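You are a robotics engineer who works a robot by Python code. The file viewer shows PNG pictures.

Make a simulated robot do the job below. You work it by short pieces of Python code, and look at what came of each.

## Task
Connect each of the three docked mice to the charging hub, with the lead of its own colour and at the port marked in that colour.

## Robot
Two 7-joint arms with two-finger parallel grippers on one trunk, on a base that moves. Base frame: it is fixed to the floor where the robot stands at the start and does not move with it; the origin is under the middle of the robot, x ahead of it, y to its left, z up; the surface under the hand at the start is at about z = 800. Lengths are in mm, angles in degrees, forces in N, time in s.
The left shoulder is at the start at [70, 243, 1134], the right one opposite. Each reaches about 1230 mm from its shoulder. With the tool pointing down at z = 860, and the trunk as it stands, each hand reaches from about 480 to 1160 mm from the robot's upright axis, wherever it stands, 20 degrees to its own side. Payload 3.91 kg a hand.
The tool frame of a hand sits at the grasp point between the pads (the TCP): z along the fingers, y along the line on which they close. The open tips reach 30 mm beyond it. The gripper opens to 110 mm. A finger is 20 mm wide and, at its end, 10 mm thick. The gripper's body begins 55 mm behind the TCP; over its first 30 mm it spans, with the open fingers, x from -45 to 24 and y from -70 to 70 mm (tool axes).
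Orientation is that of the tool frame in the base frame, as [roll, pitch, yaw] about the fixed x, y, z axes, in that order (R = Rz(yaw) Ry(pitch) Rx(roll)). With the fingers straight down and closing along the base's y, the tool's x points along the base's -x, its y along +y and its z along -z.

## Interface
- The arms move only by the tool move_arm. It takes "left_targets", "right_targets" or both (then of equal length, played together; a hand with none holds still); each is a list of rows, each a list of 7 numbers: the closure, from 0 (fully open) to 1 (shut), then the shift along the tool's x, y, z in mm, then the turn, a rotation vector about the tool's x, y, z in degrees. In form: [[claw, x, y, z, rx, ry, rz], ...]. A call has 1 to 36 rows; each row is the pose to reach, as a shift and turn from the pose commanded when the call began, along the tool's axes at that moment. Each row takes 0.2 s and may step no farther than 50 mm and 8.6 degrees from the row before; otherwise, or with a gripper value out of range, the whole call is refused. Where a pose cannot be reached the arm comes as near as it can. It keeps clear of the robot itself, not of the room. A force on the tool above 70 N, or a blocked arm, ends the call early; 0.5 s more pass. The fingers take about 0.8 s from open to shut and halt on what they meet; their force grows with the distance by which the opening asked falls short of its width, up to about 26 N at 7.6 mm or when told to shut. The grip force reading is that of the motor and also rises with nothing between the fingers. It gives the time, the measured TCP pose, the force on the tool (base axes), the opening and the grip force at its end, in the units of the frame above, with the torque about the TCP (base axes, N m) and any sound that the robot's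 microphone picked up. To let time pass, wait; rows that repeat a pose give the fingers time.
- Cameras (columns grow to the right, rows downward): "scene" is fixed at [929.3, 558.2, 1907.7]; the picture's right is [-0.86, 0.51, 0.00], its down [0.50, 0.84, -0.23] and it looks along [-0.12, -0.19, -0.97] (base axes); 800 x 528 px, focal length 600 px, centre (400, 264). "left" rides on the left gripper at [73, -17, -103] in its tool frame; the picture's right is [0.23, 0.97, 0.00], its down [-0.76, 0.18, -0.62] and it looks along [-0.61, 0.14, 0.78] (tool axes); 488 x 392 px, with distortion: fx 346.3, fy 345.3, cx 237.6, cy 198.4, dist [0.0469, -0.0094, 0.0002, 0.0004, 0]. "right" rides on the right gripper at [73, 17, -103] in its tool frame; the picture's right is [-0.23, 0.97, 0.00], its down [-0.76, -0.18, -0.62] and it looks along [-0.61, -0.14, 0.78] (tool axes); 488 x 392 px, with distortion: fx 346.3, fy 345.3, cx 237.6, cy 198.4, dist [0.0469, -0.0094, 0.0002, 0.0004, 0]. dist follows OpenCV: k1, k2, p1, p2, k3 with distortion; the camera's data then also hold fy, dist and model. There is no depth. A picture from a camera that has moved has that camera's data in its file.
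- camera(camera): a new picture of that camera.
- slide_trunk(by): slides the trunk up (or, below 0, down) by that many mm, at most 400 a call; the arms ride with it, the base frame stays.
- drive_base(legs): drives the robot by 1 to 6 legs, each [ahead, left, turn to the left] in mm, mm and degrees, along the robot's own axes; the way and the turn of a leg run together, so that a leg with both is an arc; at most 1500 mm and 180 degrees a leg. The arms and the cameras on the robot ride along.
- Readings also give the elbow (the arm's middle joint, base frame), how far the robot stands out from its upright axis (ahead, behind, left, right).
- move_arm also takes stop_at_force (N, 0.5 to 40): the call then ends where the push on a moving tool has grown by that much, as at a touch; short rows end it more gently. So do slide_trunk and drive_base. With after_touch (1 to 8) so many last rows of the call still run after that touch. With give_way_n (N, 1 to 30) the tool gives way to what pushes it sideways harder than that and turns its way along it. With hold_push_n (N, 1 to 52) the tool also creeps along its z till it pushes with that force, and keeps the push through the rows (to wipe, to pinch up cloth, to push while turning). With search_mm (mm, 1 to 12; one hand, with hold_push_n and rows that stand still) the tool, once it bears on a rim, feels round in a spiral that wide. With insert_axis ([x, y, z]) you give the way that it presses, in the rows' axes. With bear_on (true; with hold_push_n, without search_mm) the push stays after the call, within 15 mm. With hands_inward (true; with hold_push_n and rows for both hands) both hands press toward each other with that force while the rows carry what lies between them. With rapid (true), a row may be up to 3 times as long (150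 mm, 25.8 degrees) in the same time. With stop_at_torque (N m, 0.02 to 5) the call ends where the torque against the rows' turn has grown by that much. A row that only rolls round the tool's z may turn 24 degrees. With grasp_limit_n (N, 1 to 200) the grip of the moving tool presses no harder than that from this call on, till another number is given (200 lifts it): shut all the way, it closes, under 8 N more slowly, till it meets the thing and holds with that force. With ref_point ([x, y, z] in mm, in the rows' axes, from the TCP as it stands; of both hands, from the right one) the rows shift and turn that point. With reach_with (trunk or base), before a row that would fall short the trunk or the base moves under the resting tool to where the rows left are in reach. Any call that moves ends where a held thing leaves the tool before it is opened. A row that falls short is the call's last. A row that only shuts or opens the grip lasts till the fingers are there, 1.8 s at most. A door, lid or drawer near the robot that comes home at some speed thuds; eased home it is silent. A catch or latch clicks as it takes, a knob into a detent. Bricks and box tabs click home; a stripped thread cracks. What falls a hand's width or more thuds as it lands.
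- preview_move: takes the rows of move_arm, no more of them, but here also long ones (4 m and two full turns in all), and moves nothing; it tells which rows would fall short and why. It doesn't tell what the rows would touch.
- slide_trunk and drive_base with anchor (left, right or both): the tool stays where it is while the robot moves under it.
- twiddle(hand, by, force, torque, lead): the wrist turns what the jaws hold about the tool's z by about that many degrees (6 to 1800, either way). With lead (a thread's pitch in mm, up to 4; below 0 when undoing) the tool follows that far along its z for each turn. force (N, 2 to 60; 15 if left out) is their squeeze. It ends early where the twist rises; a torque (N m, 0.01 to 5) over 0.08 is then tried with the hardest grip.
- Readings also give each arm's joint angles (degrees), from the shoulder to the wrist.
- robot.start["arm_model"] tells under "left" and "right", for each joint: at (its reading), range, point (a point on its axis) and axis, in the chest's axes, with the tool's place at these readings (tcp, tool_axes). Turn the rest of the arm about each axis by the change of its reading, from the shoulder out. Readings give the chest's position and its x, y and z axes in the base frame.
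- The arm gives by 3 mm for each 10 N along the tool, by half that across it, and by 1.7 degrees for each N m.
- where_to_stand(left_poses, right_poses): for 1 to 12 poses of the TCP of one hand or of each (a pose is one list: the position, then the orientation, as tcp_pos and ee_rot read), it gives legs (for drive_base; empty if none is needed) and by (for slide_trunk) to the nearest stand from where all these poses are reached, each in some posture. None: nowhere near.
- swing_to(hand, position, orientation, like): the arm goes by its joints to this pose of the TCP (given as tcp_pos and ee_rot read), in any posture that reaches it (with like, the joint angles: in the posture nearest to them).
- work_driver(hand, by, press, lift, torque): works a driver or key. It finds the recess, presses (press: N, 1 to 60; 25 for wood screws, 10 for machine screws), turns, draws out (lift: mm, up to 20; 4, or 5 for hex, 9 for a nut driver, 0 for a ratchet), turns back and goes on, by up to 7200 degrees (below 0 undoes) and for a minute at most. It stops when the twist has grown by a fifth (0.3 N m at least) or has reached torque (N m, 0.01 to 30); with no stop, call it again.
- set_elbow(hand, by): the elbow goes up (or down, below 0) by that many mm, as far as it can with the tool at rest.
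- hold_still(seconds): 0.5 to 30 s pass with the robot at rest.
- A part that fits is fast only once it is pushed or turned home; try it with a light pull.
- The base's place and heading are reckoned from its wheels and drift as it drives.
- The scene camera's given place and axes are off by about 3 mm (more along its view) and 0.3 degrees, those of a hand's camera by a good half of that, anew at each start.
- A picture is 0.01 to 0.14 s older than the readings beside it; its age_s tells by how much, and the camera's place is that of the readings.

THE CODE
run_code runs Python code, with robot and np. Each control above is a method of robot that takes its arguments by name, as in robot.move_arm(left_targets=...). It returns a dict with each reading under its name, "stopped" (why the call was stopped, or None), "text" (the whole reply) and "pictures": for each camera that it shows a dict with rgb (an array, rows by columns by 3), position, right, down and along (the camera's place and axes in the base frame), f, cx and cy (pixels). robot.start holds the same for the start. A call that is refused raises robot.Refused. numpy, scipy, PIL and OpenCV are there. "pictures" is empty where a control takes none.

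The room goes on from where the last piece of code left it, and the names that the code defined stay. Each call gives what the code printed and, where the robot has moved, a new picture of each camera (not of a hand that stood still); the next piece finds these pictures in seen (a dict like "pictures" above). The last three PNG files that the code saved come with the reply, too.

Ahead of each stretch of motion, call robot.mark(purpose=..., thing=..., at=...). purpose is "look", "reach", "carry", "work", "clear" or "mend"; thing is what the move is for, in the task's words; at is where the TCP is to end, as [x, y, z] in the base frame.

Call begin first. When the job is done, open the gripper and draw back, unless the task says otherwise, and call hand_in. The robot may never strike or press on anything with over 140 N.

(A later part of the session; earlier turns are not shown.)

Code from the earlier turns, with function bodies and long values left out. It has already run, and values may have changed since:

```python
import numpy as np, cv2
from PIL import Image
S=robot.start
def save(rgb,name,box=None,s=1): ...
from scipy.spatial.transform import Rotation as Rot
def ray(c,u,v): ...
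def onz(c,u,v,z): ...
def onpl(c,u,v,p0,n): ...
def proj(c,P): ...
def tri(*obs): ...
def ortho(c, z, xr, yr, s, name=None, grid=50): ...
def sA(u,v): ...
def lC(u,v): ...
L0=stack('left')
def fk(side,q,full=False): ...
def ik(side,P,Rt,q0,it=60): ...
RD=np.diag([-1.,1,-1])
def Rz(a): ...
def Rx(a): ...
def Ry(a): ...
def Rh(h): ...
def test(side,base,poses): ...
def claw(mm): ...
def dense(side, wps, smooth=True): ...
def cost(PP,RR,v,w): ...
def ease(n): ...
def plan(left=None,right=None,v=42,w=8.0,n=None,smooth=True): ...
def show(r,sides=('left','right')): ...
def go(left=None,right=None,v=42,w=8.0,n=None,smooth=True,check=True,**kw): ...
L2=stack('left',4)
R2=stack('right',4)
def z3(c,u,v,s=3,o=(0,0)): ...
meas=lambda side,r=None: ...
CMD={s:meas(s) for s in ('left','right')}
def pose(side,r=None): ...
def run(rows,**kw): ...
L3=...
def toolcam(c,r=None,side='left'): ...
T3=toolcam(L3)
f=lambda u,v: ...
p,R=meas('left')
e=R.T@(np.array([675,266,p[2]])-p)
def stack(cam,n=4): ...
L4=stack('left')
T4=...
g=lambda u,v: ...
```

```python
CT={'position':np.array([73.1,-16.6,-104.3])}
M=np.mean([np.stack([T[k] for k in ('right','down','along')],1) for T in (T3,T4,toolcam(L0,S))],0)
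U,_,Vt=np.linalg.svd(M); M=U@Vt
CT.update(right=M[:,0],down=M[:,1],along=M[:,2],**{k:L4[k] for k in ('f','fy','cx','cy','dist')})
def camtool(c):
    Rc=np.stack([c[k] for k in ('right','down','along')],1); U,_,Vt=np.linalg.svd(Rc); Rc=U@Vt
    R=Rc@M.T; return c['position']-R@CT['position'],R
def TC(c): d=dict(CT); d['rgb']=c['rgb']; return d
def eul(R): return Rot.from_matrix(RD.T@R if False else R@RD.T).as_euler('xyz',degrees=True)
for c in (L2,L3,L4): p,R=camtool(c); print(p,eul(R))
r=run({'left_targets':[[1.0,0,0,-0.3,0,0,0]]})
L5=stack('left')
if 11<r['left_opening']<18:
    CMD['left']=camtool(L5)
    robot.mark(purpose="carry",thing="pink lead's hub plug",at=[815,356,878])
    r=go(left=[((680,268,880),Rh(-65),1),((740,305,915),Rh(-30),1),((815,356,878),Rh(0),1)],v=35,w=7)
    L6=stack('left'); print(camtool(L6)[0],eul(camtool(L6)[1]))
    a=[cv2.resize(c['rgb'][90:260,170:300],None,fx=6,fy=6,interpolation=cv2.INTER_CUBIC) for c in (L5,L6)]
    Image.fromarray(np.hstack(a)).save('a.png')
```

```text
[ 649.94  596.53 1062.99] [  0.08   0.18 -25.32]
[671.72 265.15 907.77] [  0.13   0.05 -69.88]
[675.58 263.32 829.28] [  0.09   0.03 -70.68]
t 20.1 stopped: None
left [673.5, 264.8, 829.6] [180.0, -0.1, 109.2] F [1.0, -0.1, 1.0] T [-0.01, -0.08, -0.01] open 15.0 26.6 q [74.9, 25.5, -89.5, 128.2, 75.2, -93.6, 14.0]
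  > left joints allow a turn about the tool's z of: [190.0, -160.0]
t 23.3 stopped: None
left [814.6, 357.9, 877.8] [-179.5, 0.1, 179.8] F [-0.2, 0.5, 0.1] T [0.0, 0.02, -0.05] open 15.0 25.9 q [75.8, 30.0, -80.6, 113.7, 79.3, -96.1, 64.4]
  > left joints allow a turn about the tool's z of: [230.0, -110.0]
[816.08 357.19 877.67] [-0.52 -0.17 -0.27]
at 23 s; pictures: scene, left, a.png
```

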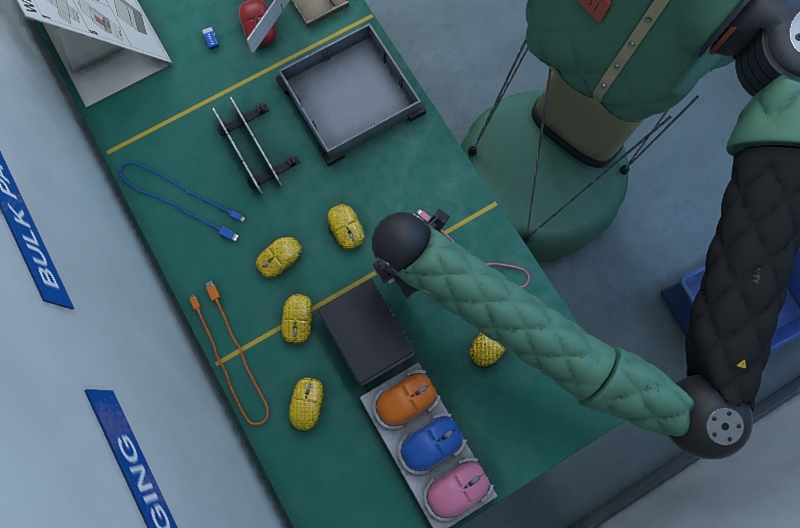

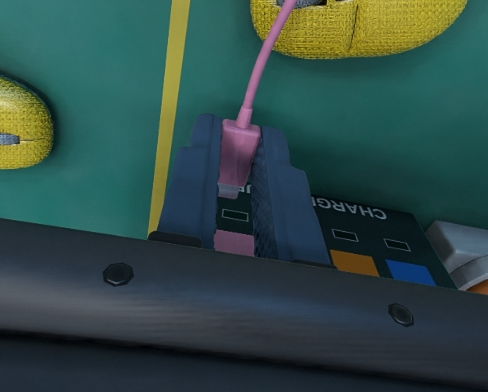

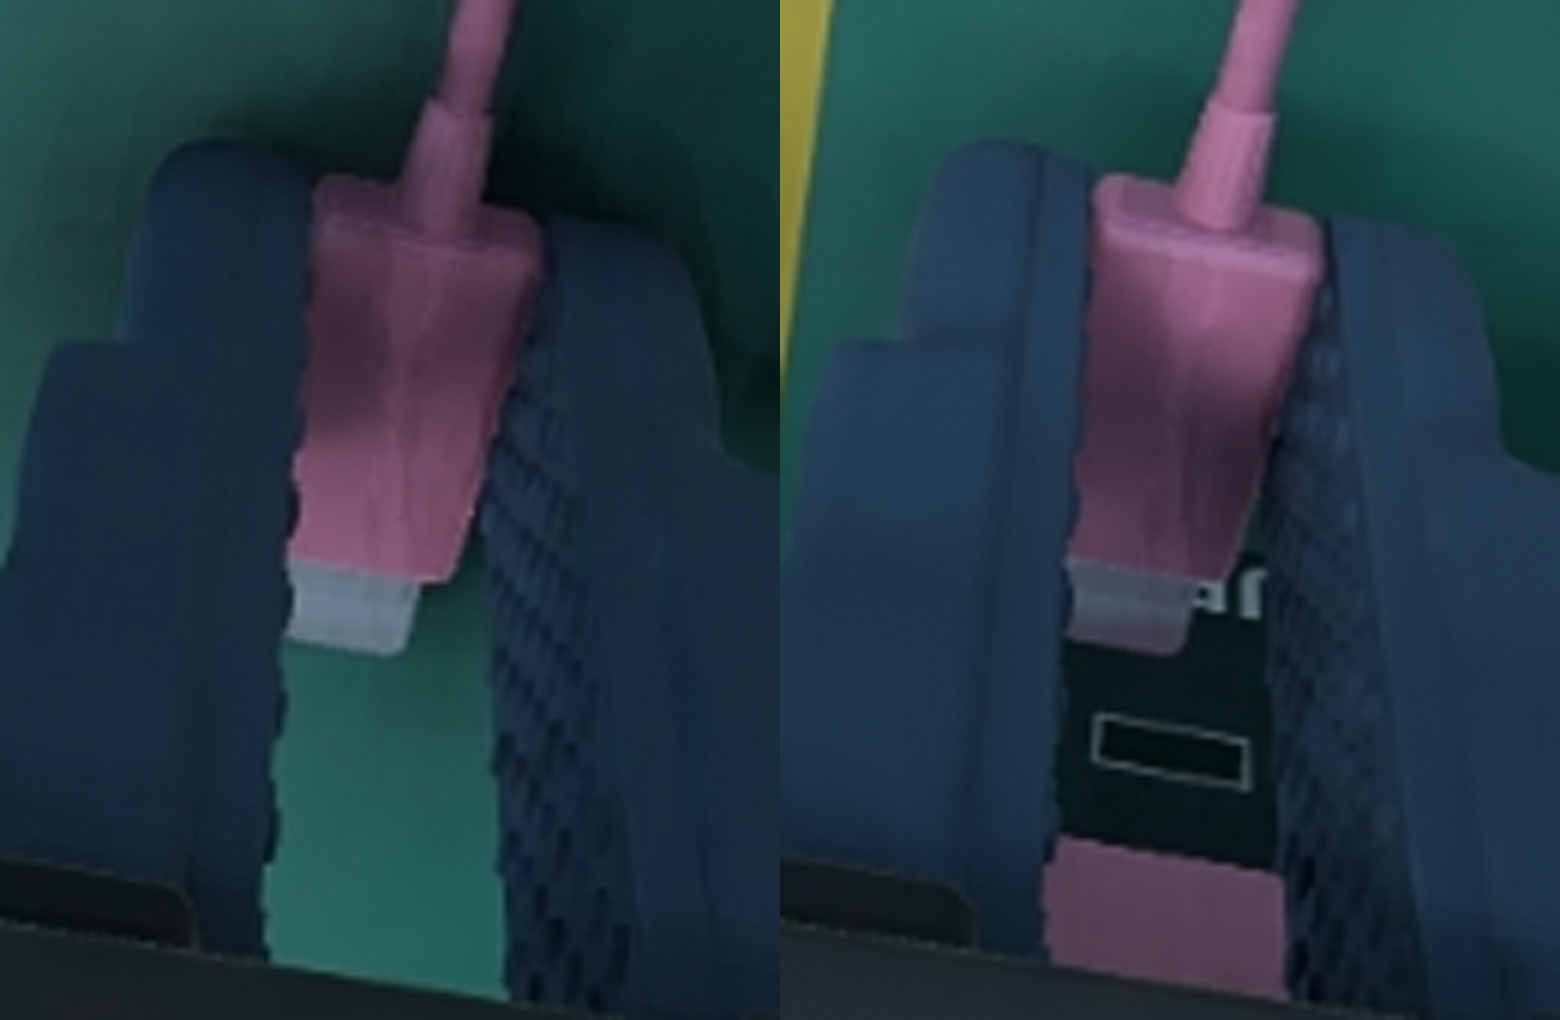

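```python
def face(c,x,yr,zr,s,grid=5,gain=1.0):
    ys=yr[1]-(np.arange(int((yr[1]-yr[0])*s))+.5)/s; zs=zr[1]-(np.arange(int((zr[1]-zr[0])*s))+.5)/s
    Z,Y=np.meshgrid(zs,ys,indexing='ij')
    uv=proj(c,np.stack([np.full_like(Y,x),Y,Z],-1)).astype(np.float32)
    im=cv2.remap(c['rgb'],uv[...,0],uv[...,1],cv2.INTER_CUBIC)
    im=np.ascontiguousarray(np.clip(255*(im/255.)**(1/gain),0,255).astype(np.uint8))
    if grid:
      for z in np.arange(np.ceil(zr[0]/grid)*grid,zr[1],grid):
        r_=int((zr[1]-z)*s); cv2.putText(im,str(int(z)),(0,r_+4),0,0.35,(255,255,0),1)
        for y in np.arange(np.ceil(yr[0]/grid)*grid,yr[1],grid): cv2.circle(im,(int((yr[1]-y)*s),r_),1,(255,255,0),-1)
      for y in np.arange(np.ceil(yr[0]/grid/2)*grid*2,yr[1],grid*2): cv2.putText(im,str(int(y)),(int((yr[1]-y)*s)-10,10),0,0.35,(255,255,0),1)
    return im
from scipy.optimize import minimize
from scipy.ndimage import map_coordinates
def fitframe(c,x,y0,z0,w=13.2,h=5.7,free=True,sides='tblr'):
    g=c['rgb'].astype(float).mean(2)
    def pts(p):
        y,z=p[:2]; ww,hh=(p[2],p[3]) if free else (w,h); t=np.linspace(-.45,.45,25); t2=np.linspace(-.4,.4,12); L=[]
        if 't' in sides: L+=[(x,y+ww*a,z+hh/2) for a in t]
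        if 'b' in sides: L+=[(x,y+ww*a,z-hh/2) for a in t]
        if 'l' in sides: L+=[(x,y+ww/2,z+hh*a) for a in t2]
        if 'r' in sides: L+=[(x,y-ww/2,z+hh*a) for a in t2]
        return np.array(L)
    def f(p):
        uv=proj(c,pts(p)); return -map_coordinates(g,[uv[:,1],uv[:,0]],order=1).mean()
    best=min(([y0+a,z0+b,w,h] for a in np.arange(-3,3.1,.4) for b in np.arange(-4,4.1,.4)),key=f)
    o=minimize(f,best,method='Nelder-Mead',options=dict(initial_simplex=np.array(best)+np.vstack([np.zeros(4),np.eye(4)*.3]),xatol=.01))
    return o.x
Image.fromarray(np.vstack([face(c,865,(340,500),(815,875),8,gain=1.6) for c in (L6,L2,R2)])).save('a.png')
for x in (861,864,867):
    print(x)
    for nm,c,ys in (('L6',L6,(365.5,430,462)),('L2',L2,(430,462)),('R2',R2,(365.5,398)),('L0',L0,(402,435,467))):
        d={'L6':1.15,'L2':1.13,'R2':3.4,'L0':1.1}[nm]
        print('  ',nm,[fitframe(c,x,y,838-(x-865)*d).round(2).tolist() for y in ys])
```

```text
861
   L6 [[366.03, 844.21, 13.49, 6.16], [427.77, 844.65, 13.43, 6.16], [458.37, 844.82, 13.29, 6.16]]
   L2 [[432.47, 843.55, 13.99, 6.36], [464.62, 843.76, 13.67, 7.04]]
   R2 [[363.58, 848.45, 12.97, 5.92], [393.32, 849.26, 12.88, 6.02]]
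   L0 [[404.46, 842.72, 13.4, 6.03], [436.55, 843.04, 13.42, 5.84], [468.19, 842.94, 13.67, 6.73]]
864
   L6 [[366.65, 840.73, 13.83, 6.32], [429.95, 841.16, 13.77, 6.33], [461.32, 841.36, 13.62, 6.3]]
   L2 [[430.5, 840.2, 14.18, 6.44], [463.06, 840.34, 13.81, 7.11]]
   R2 [[365.13, 838.03, 13.7, 6.25], [396.53, 838.89, 13.59, 6.36]]
   L0 [[403.12, 839.43, 13.48, 6.07], [435.44, 839.75, 13.52, 5.9], [467.32, 839.63, 13.78, 6.81]]
867
   L6 [[367.26, 837.24, 14.17, 6.47], [432.12, 837.69, 14.11, 6.47], [464.27, 837.88, 13.96, 6.47]]
   L2 [[428.62, 836.74, 14.39, 6.56], [461.49, 836.91, 13.95, 7.2]]
   R2 [[366.69, 827.62, 14.42, 6.57], [399.75, 828.53, 14.31, 6.72]]
   L0 [[401.75, 836.14, 13.58, 6.12], [434.33, 836.45, 13.63, 5.96], [466.45, 836.32, 13.89, 6.9]]
at 23 s; pictures: a.png
```

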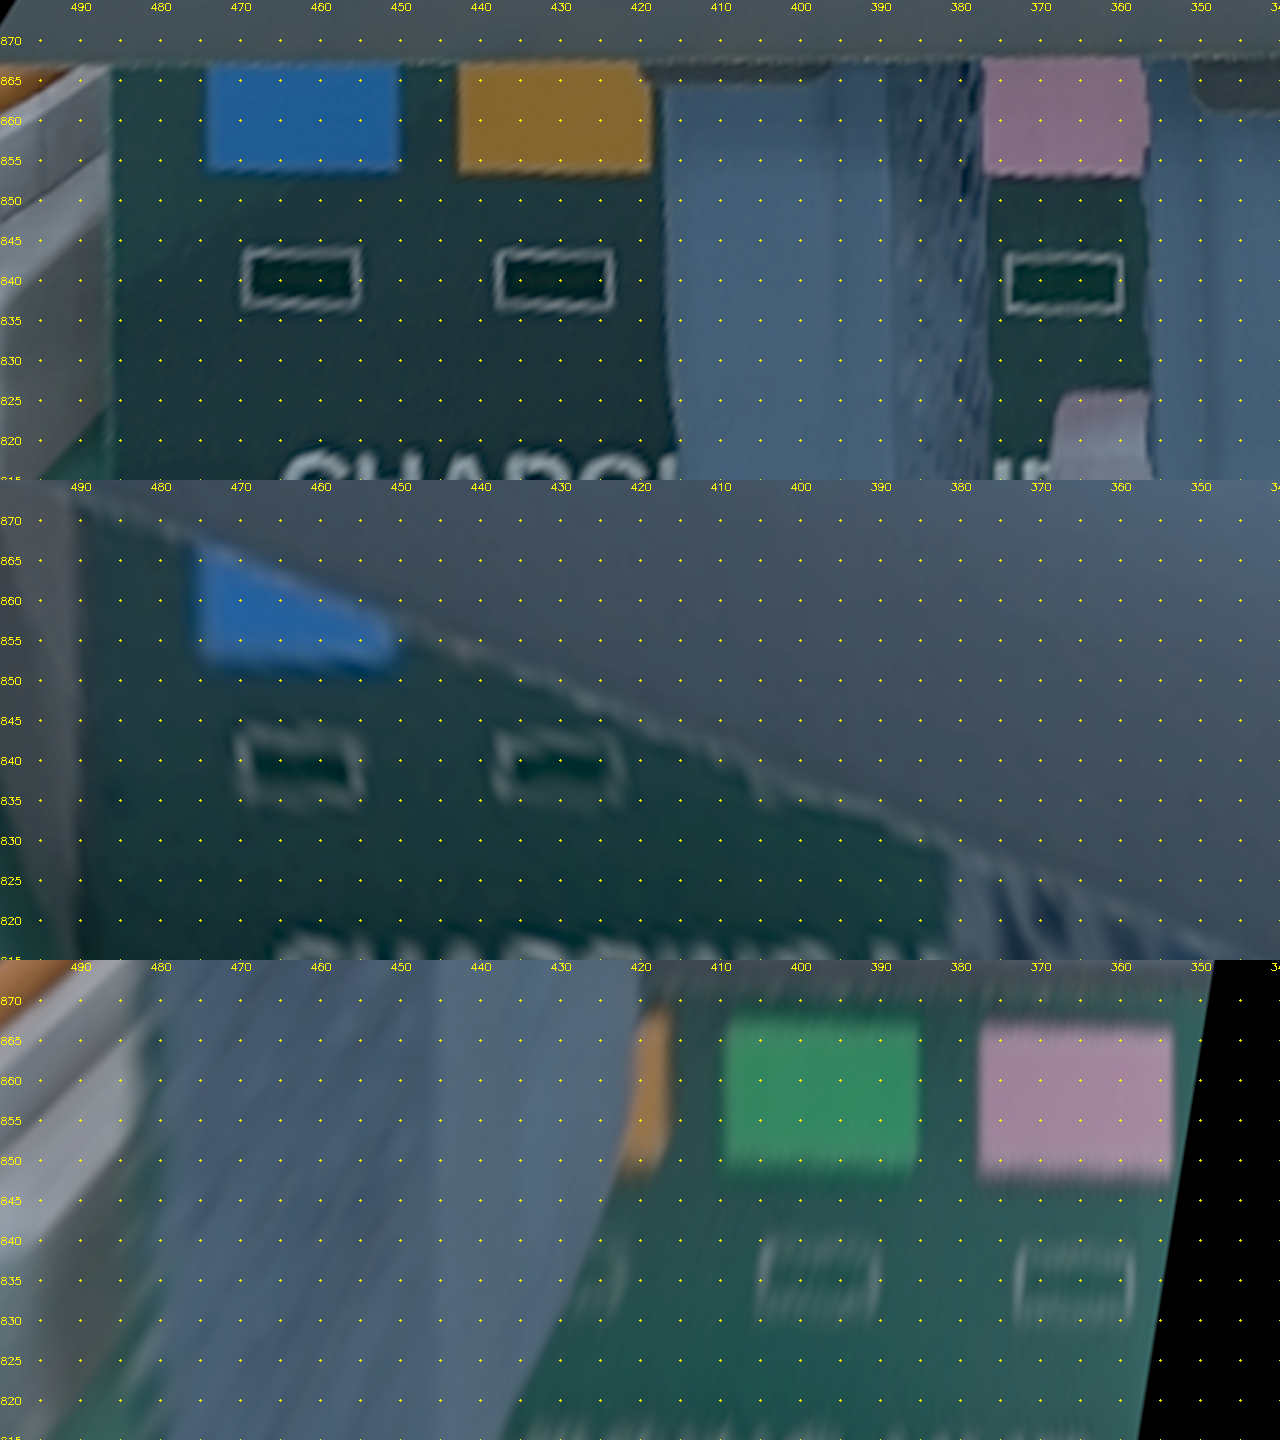

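```python
g=lambda u,v: z3(TC(L6),u-780,v,6,(170,90))
for n,(u,v),z in [('mr',(1186,656),24.05),('mr0',(1199,582),24.05),('fr',(1231,583),22.3),('rr',(1324,268),22.3),('rl',(1096,215),22.3),('medge',(1080,642),24.05)]:
    print(n,onz(*g(u,v),z))
g=lambda u,v: z3(TC(L4),u,v,6,(140,70))
for n,(u,v),z in [('ml',(441,741),23.75),('mr',(595,771),23.75),('fl',(440,658),22),('fr',(645,699),22)]: print(n,onz(*g(u,v),z))
def rel(side,dp=(0,0,0),dR=np.eye(3),cl=None,n=None,v=25,**kw):
    p,R=CMD[side]
    return go(**{side:[(p+np.array(dp,float),dR@R,cl)]},n=n,v=v,**kw)
def drawplug(c,tip,w,h,port,name,box=(170,130,300,260),s=8,fw=13.8,fh=6.3,gain=1.4):
    im=cv2.resize(c['rgb'][box[1]:box[3],box[0]:box[2]],None,fx=s,fy=s,interpolation=cv2.INTER_CUBIC)
    im=np.ascontiguousarray((255*(im/255.)**(1/gain)).astype(np.uint8)); raw=im.copy()
    def poly(cam,P,col):
        uv=(proj(cam,np.array(P))-box[:2]+.5)*s-.5
        cv2.polylines(im,[np.round(uv*16).astype(np.int32)],True,col,1,cv2.LINE_AA,4)
    tip=np.array(tip,float)
    poly(CT,[tip+[a,b*w/2,-h/2] for a,b in((0,-1),(0,1),(7,1),(7,-1))],(255,255,0))
    if port is not None:
        port=np.array(port,float); poly(c,[port+[0,a*fw/2,b*fh/2] for a,b in((-1,-1),(-1,1),(1,1),(1,-1))],(255,0,0))
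    Image.fromarray(np.hstack([raw,im])).save(name)
drawplug(L6,(-25.4,0.0,26.3),12,4.5,(864.7,366.8,839.9),'a.png',s=6)
```

```text
mr [-26.76   6.59  24.05]
mr0 [-19.42   5.9   24.05]
fr [-17.7    7.98  22.3 ]
rr [ 9.59  7.7  22.3 ]
rl [ 9.92 -8.13 22.3 ]
medge [-27.29  -1.85  24.05]
ml [-25.7   -5.25  23.75]
mr [-25.87   7.11  23.75]
fl [-16.67  -6.92  22.  ]
fr [-16.88   8.86  22.  ]
at 23 s; pictures: a.png
```

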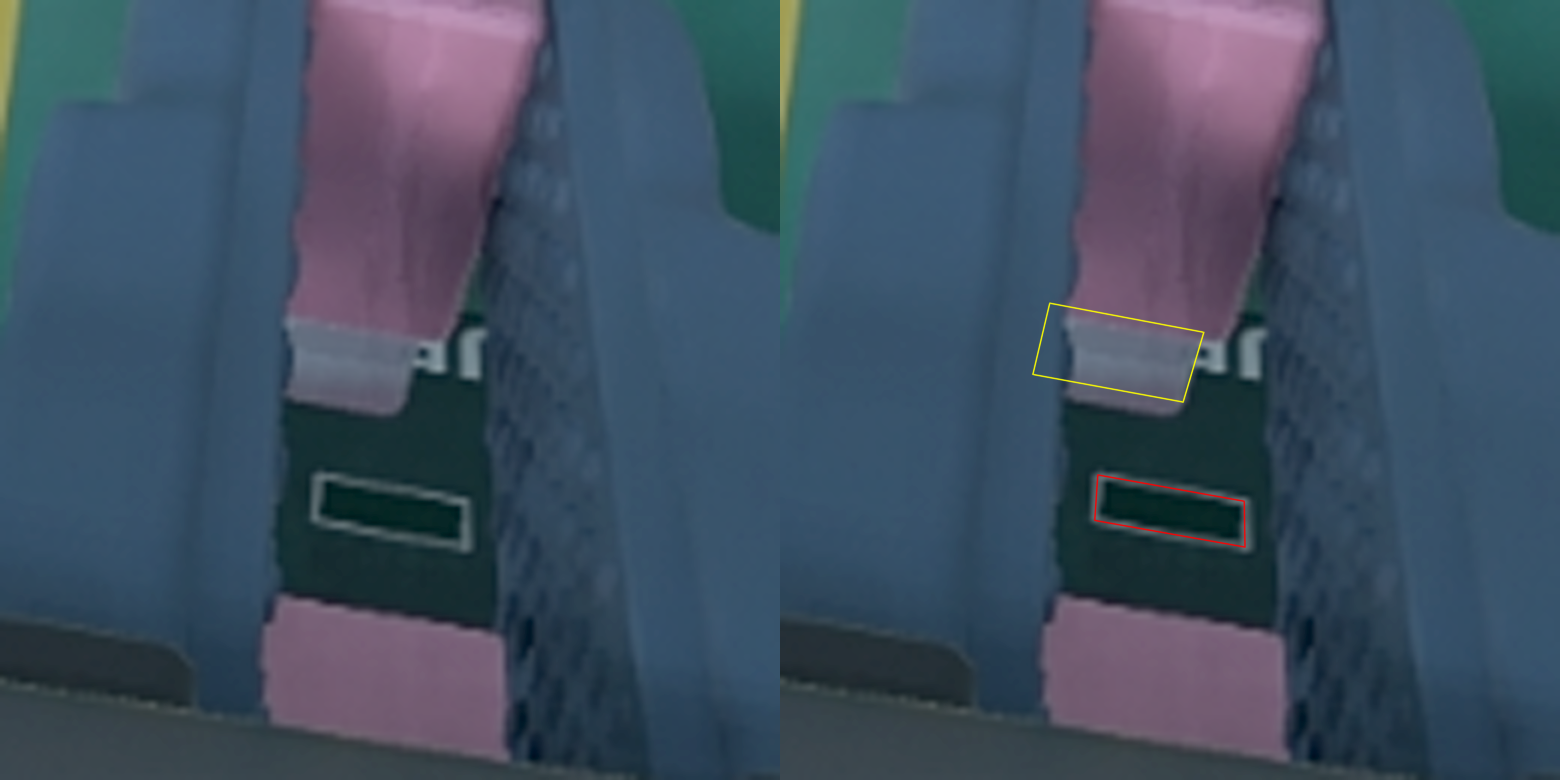

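```python
tip=np.array([-26.9,0.1,26.3]); port=np.array([864.7,366.8,839.9])
CMD['left']=camtool(L6)
R=Rh(-0.2); tgt=port-[4,0,0]-R@tip
robot.mark(purpose="carry",thing="pink lead's hub plug",at=tgt.tolist())
r=go(left=[(tgt,R,1)],v=10)
L7=stack('left'); p,R=camtool(L7); print(p,eul(R),'tip',p+R@tip)
for x in (864,865,866): print(x,[fitframe(L7,x,y,840-(x-865)*1.25,sides='tblr').round(2).tolist() for y in (366.8,430.5,462)])
drawplug(L7,tip,12,4.5,port,'a.png',box=(190,160,270,230),s=10)
```

```text
t 24.5 stopped: None
left [831.9, 367.3, 866.9] [179.9, 0.0, 180.0] F [-0.1, -0.4, 1.0] T [-0.04, 0.02, 0.01] open 15.0 26.7 q [75.5, 29.8, -81.1, 111.3, 78.4, -95.8, 62.4]
  > left joints allow a turn about the tool's z of: [230.0, -110.0]
[832.14 366.81 866.  ] [ 0.14 -0.12 -0.04] tip [859.09 366.95 839.76]
864 [[366.46, 838.98, 15.06, 6.53], [430.62, 839.6, 13.79, 6.36], [462.16, 839.79, 13.73, 6.38]]
865 [[367.17, 837.71, 14.1, 6.65], [431.38, 838.36, 13.92, 6.42], [463.22, 838.55, 13.86, 6.43]]
866 [[366.77, 836.48, 15.35, 6.65], [432.15, 837.12, 14.06, 6.48], [464.29, 837.31, 13.99, 6.5]]
at 24 s; pictures: scene, left, a.png
```

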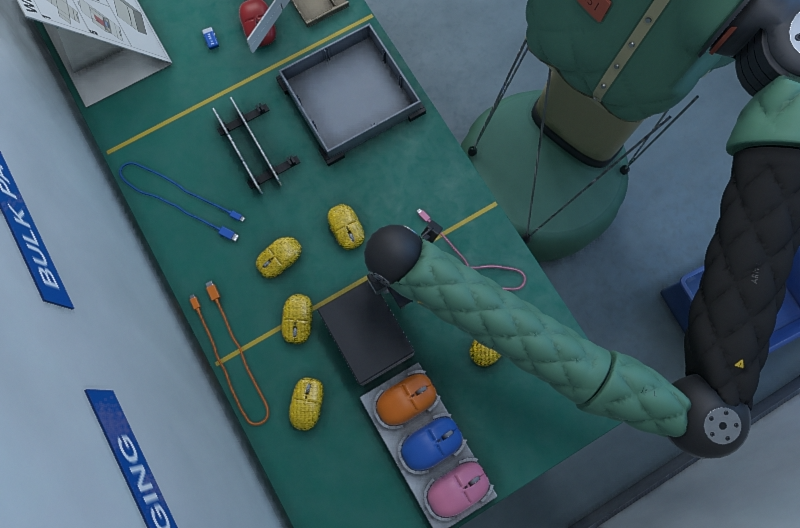

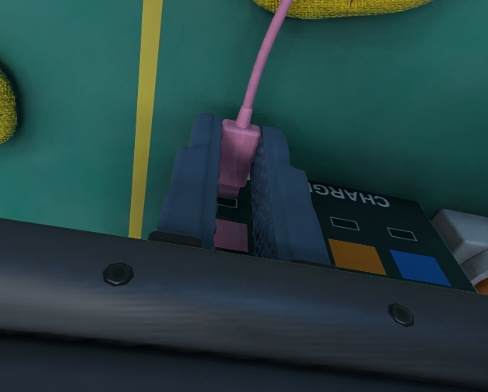

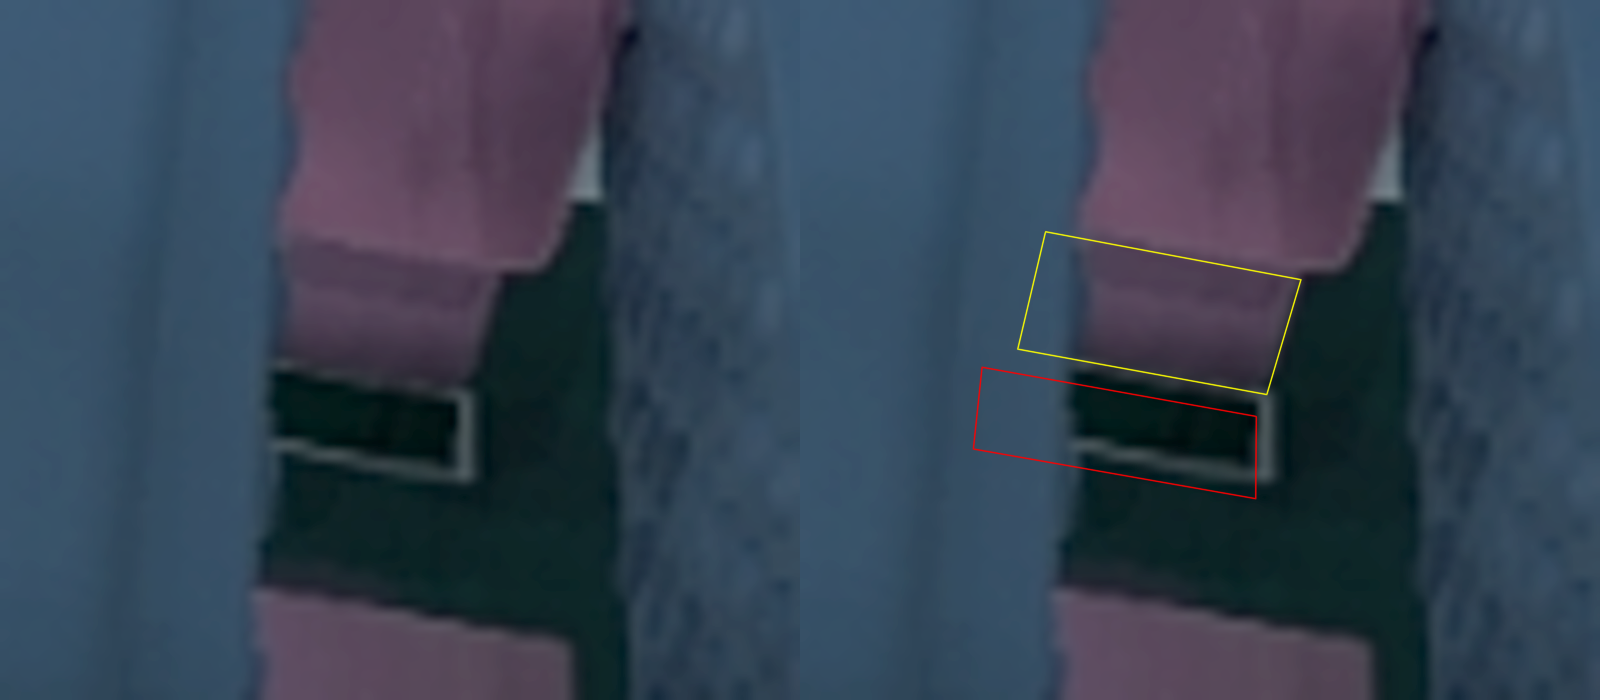

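```python
robot.mark(purpose="work",thing="pink lead's plug into the pink hub port",at=[847.5,367.1,864])
rows=[[1,-1.0,0.15,1.0,0,0,0],[1,-2.0,0.3,2.0,0,0,0]]+[[1,-2.0-k,0.3,2.1,0,0,0] for k in range(1,15)]
r=run({'left_targets':rows},stop_at_force=4)
L8=stack('left'); p,R=camtool(L8); print(p,eul(R),'tip',p+R@tip)
for x in (864,865,866): print(x,[fitframe(L8,x,y,839-(x-865)*1.35,sides='tblr').round(2).tolist() for y in (431,463)])
drawplug(L8,tip,12,4.5,None,'a.png',box=(190,160,270,230),s=10)
```

```text
t 26.6 stopped: stopped in row 8 (left hand): the force on the tool changed by as much as was asked; the commanded pose now lies on the row's line, as far along as the tool got
left [839.7, 367.3, 863.8] [179.9, 0.0, 180.0] F [0.2, 0.3, -2.1] T [0.01, 0.05, 0.03] open 15.0 26.4 q [75.4, 29.4, -81.1, 110.3, 78.2, -95.7, 61.8]
  > left joints allow a turn about the tool's z of: [230.0, -110.0]
  > stopped in row 8 (left hand): the force on the tool changed by as much as was asked; the commanded pose now lies on the row's line, as far along as the tool got
[837.84 366.72 863.05] [ 0.07 -0.02 -0.01] tip [864.75 366.86 836.76]
864 [[431.36, 838.56, 13.94, 6.46], [463.22, 838.8, 13.93, 6.45]]
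865 [[432.18, 837.25, 14.08, 6.5], [464.36, 837.51, 14.07, 6.52]]
866 [[432.98, 835.93, 14.27, 6.53], [465.5, 836.21, 14.21, 6.58]]
at 27 s; pictures: scene, left, a.png
```

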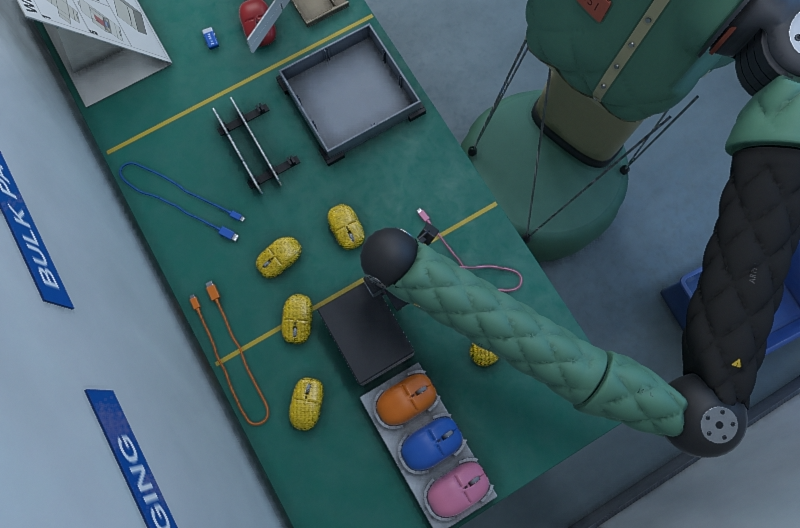

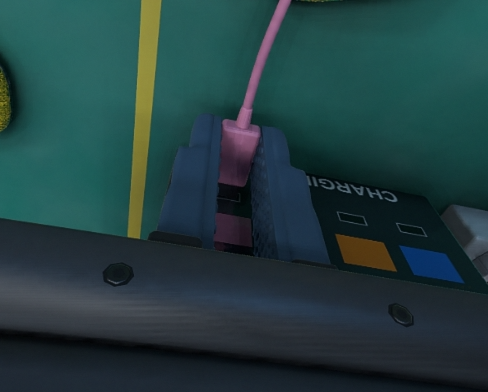

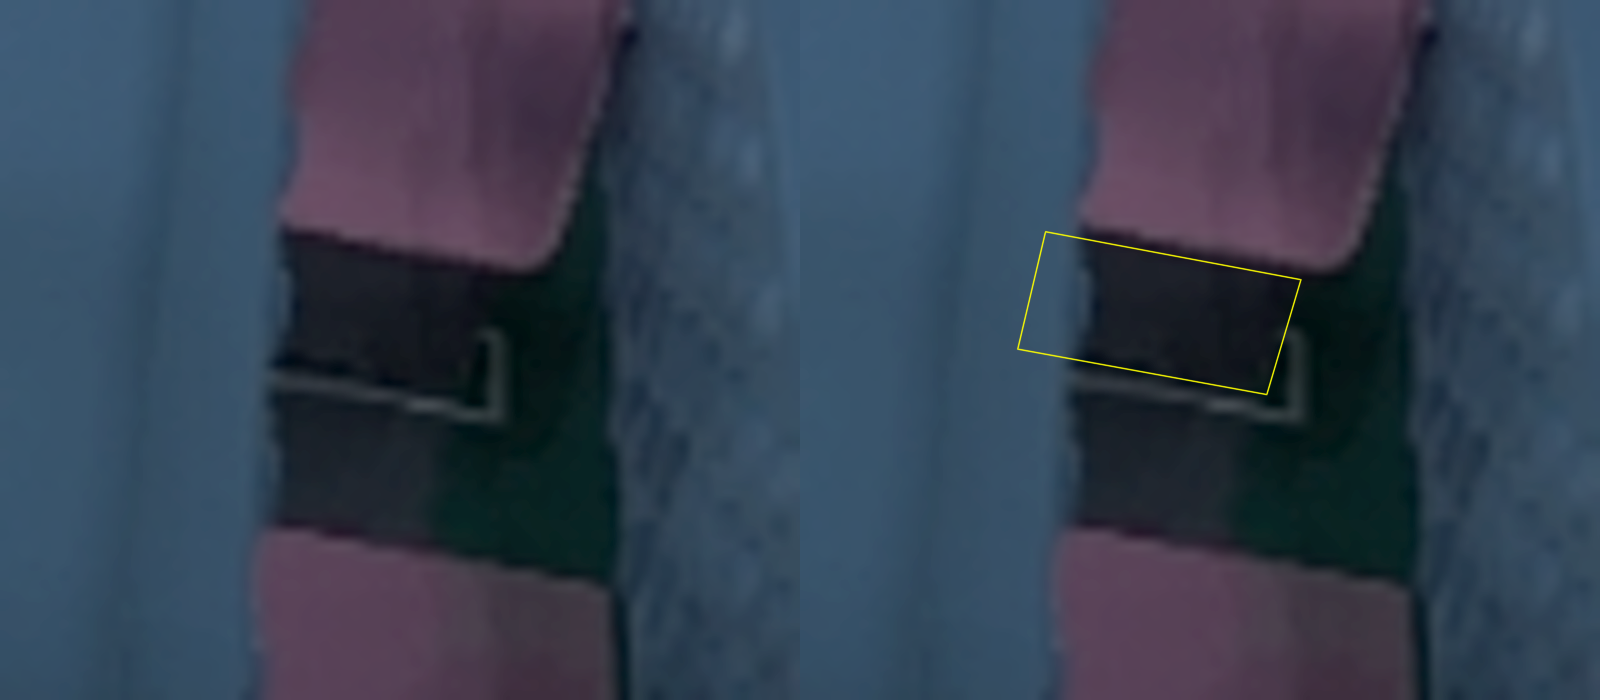

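```python
rows=[[1,0.4,0.9,-0.9,0,0,0],[1,0.4,0.9,-0.9,0,0,0]]+[[1,0.4-k,0.9,-0.9,0,0,0] for k in range(1,13)]
r=run({'left_targets':rows},stop_at_force=10)
L9=stack('left'); p,R=camtool(L9); print(p,eul(R),'tip',p+R@tip)
for x in (864,865,866): print(x,[fitframe(L9,x,y,838-(x-865)*1.35,sides='tblr').round(2).tolist() for y in (431,463)])
drawplug(L9,tip,12,4.5,None,'a.png',box=(190,160,270,230),s=10)
```

```text
t 29.5 stopped: stopped in row 12 (left hand): the force on the tool changed by as much as was asked; the commanded pose now lies on the row's line, as far along as the tool got
left [843.3, 367.9, 864.5] [179.8, -0.4, 179.9] F [-2.8, 0.3, -1.6] T [0.01, 0.08, 0.0] open 15.0 26.0 q [75.5, 29.1, -81.0, 109.4, 78.5, -96.0, 61.2]
  > left joints allow a turn about the tool's z of: [230.0, -110.0]
  > stopped in row 12 (left hand): the force on the tool changed by as much as was asked; the commanded pose now lies on the row's line, as far along as the tool got
[844.24 368.75 863.63] [ 0.22  0.42 -0.04] tip [870.95 368.93 837.13]
864 [[431.54, 839.93, 13.88, 6.36], [462.94, 840.19, 13.75, 6.42]]
865 [[432.41, 838.53, 14.03, 6.43], [464.15, 838.81, 13.92, 6.51]]
866 [[433.28, 837.14, 14.17, 6.5], [465.36, 837.41, 14.07, 6.56]]
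at 30 s; pictures: scene, left, a.png
```

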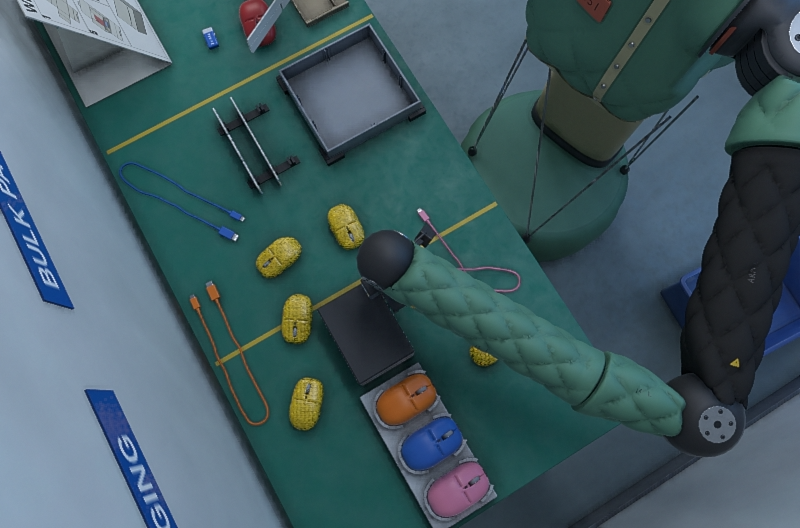

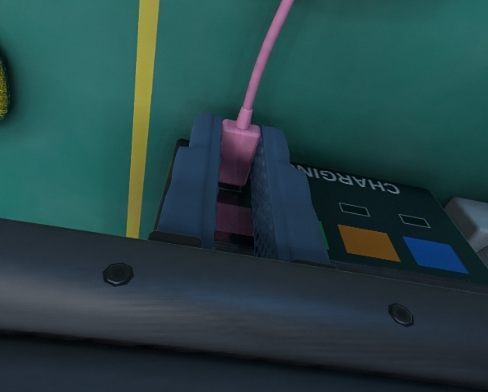

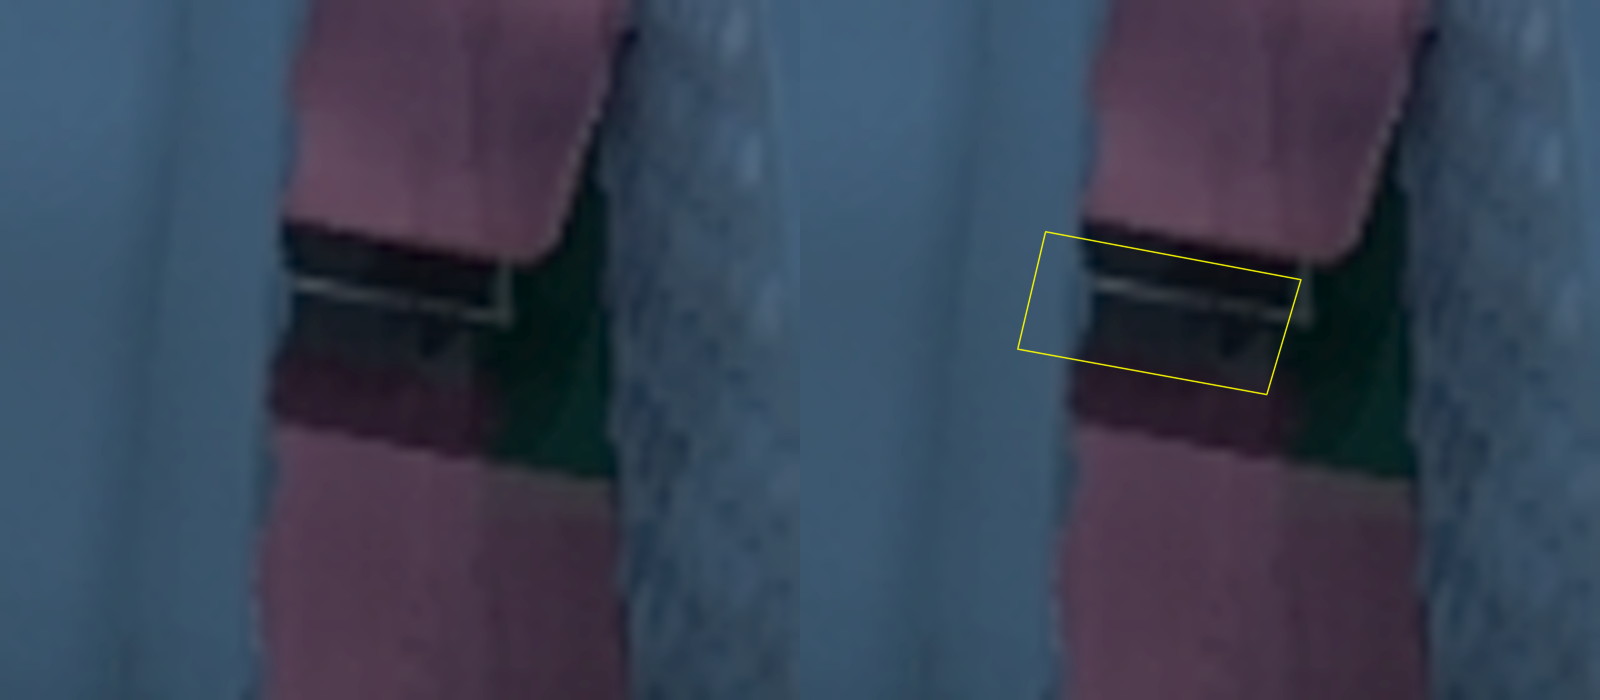

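```python
rows=[[1,-0.8*k,0,0,0,0,0] for k in range(1,13)]
r=run({'left_targets':rows},stop_at_force=20)
L10=stack('left'); p,R=camtool(L10); print(p,eul(R),'tip',p+R@tip)
for x in (864,865,866): print(x,[fitframe(L10,x,y,838-(x-865)*1.35,sides='tblr').round(2).tolist() for y in (431,463)])
a=[cv2.resize(c['rgb'][100:240,195:280],None,fx=6,fy=6,interpolation=cv2.INTER_CUBIC) for c in (L8,L9,L10)]
Image.fromarray((255*(np.hstack(a)/255.)**.7).astype(np.uint8)).save('a.png')
```

```text
t 32.8 stopped: stopped in row 12 (left hand): the force on the tool changed by as much as was asked; the commanded pose now lies on the row's line, as far along as the tool got
left [847.6, 368.2, 864.0] [179.9, -1.2, 179.8] F [-5.9, 0.7, 0.9] T [0.02, 0.08, -0.05] open 15.0 26.1 q [75.5, 28.7, -80.9, 108.3, 79.1, -96.4, 60.6]
  > left joints allow a turn about the tool's z of: [230.0, -110.0]
  > heard: snap
  > stopped in row 12 (left hand): the force on the tool changed by as much as was asked; the commanded pose now lies on the row's line, as far along as the tool got
[848.19 366.83 864.26] [ 0.26  1.13 -0.2 ] tip [874.57 366.95 837.44]
864 [[429.9, 840.13, 13.87, 6.34], [461.37, 840.45, 13.73, 6.4]]
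865 [[430.82, 838.64, 14.02, 6.41], [462.65, 838.96, 13.89, 6.48]]
866 [[431.74, 837.14, 14.18, 6.48], [463.93, 837.49, 14.03, 6.59]]
at 33 s; pictures: scene, left, a.png
```

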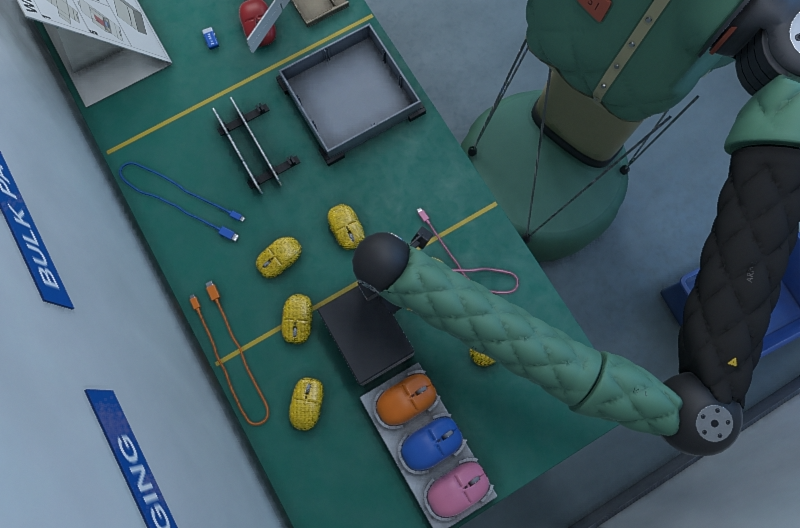

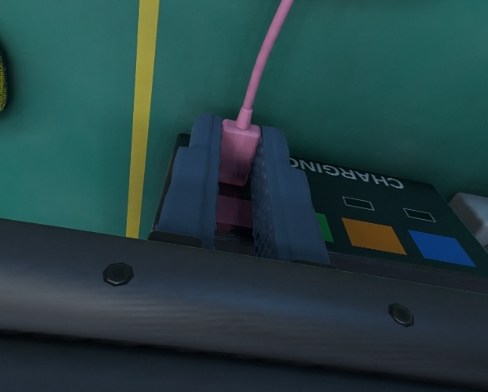

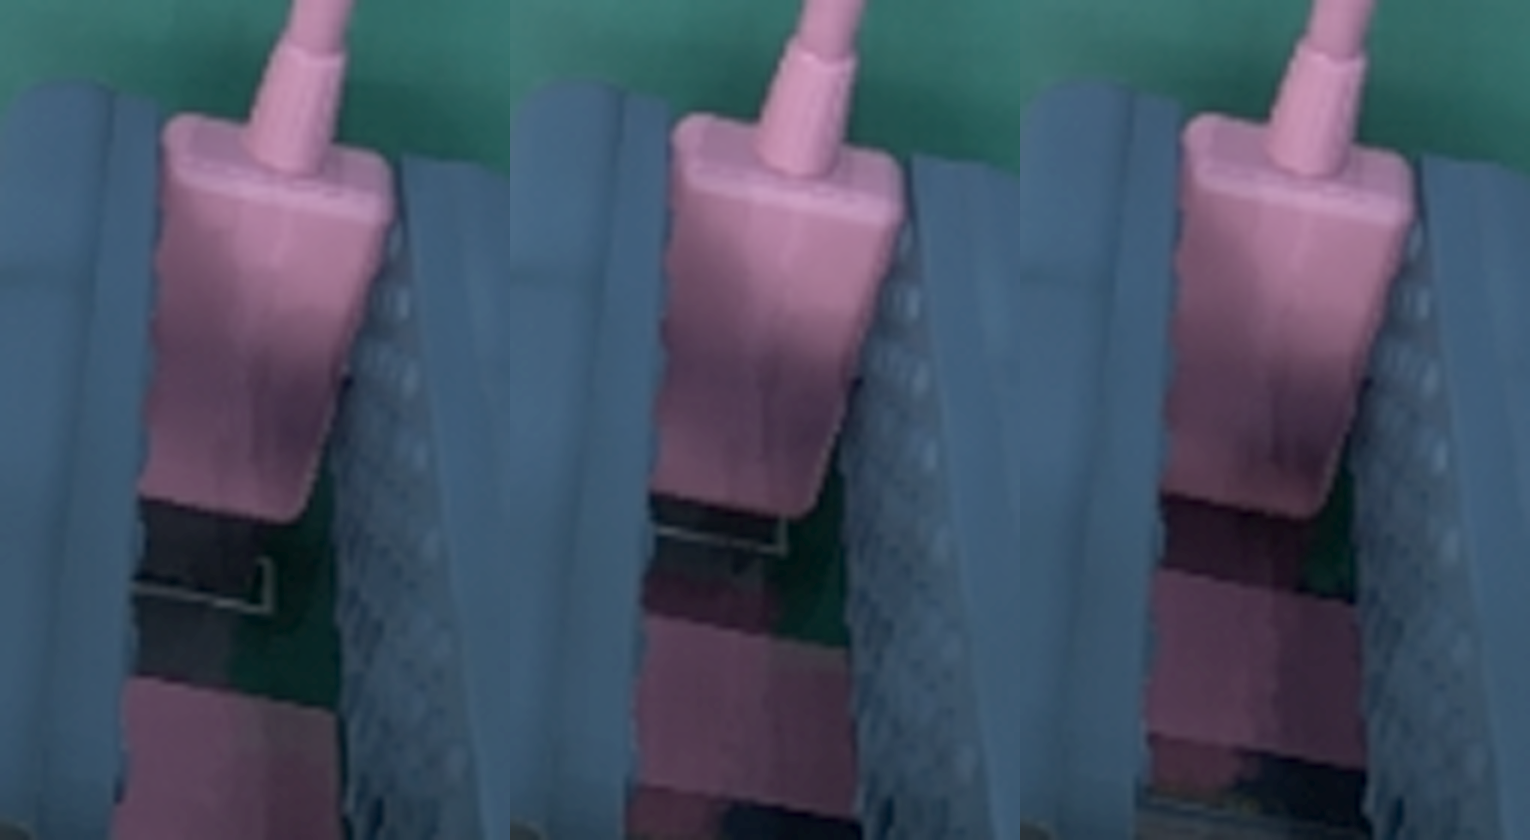

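```python
r=run({'left_targets':[[1,d,0,0,0,0,0] for d in (0.7,1.4,2.0,2.0,2.0)]})
L11=stack('left')
a=[cv2.resize(c['rgb'][100:240,195:280],None,fx=6,fy=6,interpolation=cv2.INTER_CUBIC) for c in (L10,L11)]
Image.fromarray((255*(np.hstack(a)/255.)**.7).astype(np.uint8)).save('a.png')
```

```text
t 33.9 stopped: None
left [847.1, 368.3, 863.6] [180.0, 0.0, 179.9] F [3.3, 0.5, -2.1] T [0.03, -0.07, 0.0] open 15.0 26.1 q [75.3, 29.0, -80.8, 109.1, 78.1, -95.7, 60.9]
  > left_mean force: [2.54, 0.18, -1.68]
  > right_mean force: [-0.27, -0.01, 0.04]
  > left joints allow a turn about the tool's z of: [230.0, -110.0]
at 34 s; pictures: scene, a.png
```

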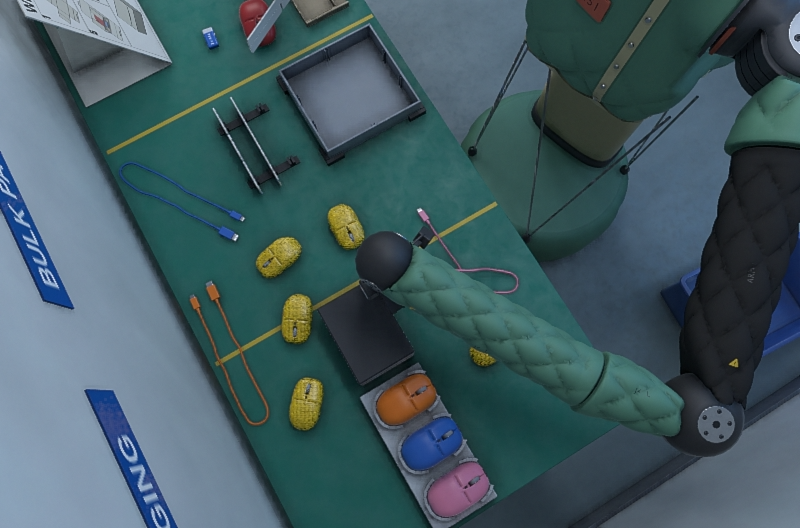

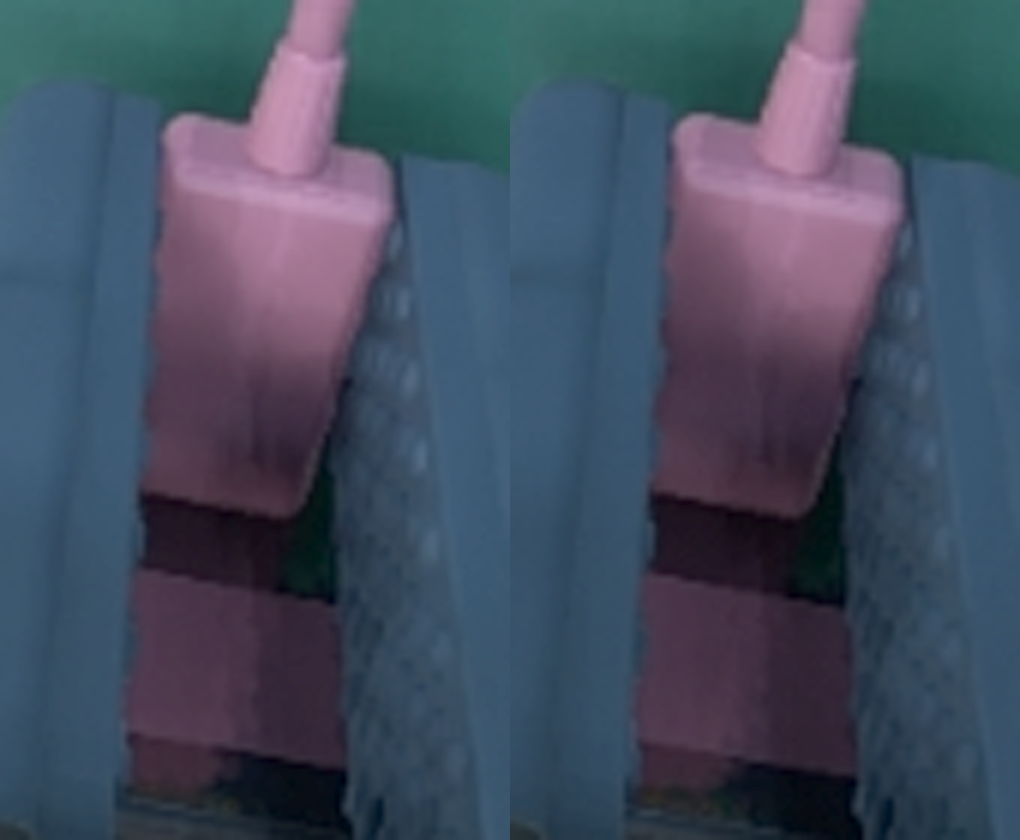

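```python
robot.mark(purpose="clear",thing="pink lead's hub plug",at=[840,368,900])
r=run({'left_targets':[[claw(26),-0.4,0,0,0,0,0]]})
robot.mark(purpose="reach",thing="pink lead's mouse plug",at=[710,281,895])
r=go(left=[((841,368,895),Rh(0),claw(26)),((790,335,935),Rh(-28),claw(26)),((710,281,895),Rh(-70),claw(26))],v=38,w=7.5)
L12=stack('left'); sc1=stack('scene')
ortho(L12,806.5,(680,760),(245,325),10,'a.png',grid=10); save(sc1['rgb'],'b.png',(330,170,560,400),5)
```

```text
t 35.5 stopped: None
left [847.2, 368.2, 864.8] [-180.0, -0.2, 179.8] F [0.1, 0.6, -0.7] T [0.02, -0.01, -0.03] open 26.2 0.2 q [75.4, 29.0, -80.7, 109.0, 78.4, -95.9, 60.7]
  > left joints allow a turn about the tool's z of: [230.0, -110.0]
t 38.3 stopped: None
left [710.8, 280.5, 893.3] [179.0, 0.2, 110.3] F [-0.9, -0.1, -0.3] T [0.01, -0.02, 0.02] open 26.2 0.2 q [77.9, 26.1, -83.6, 125.9, 80.4, -97.0, 11.3]
  > left joints allow a turn about the tool's z of: [180.0, -160.0]
at 38 s; pictures: scene, left, a.png, b.png
```

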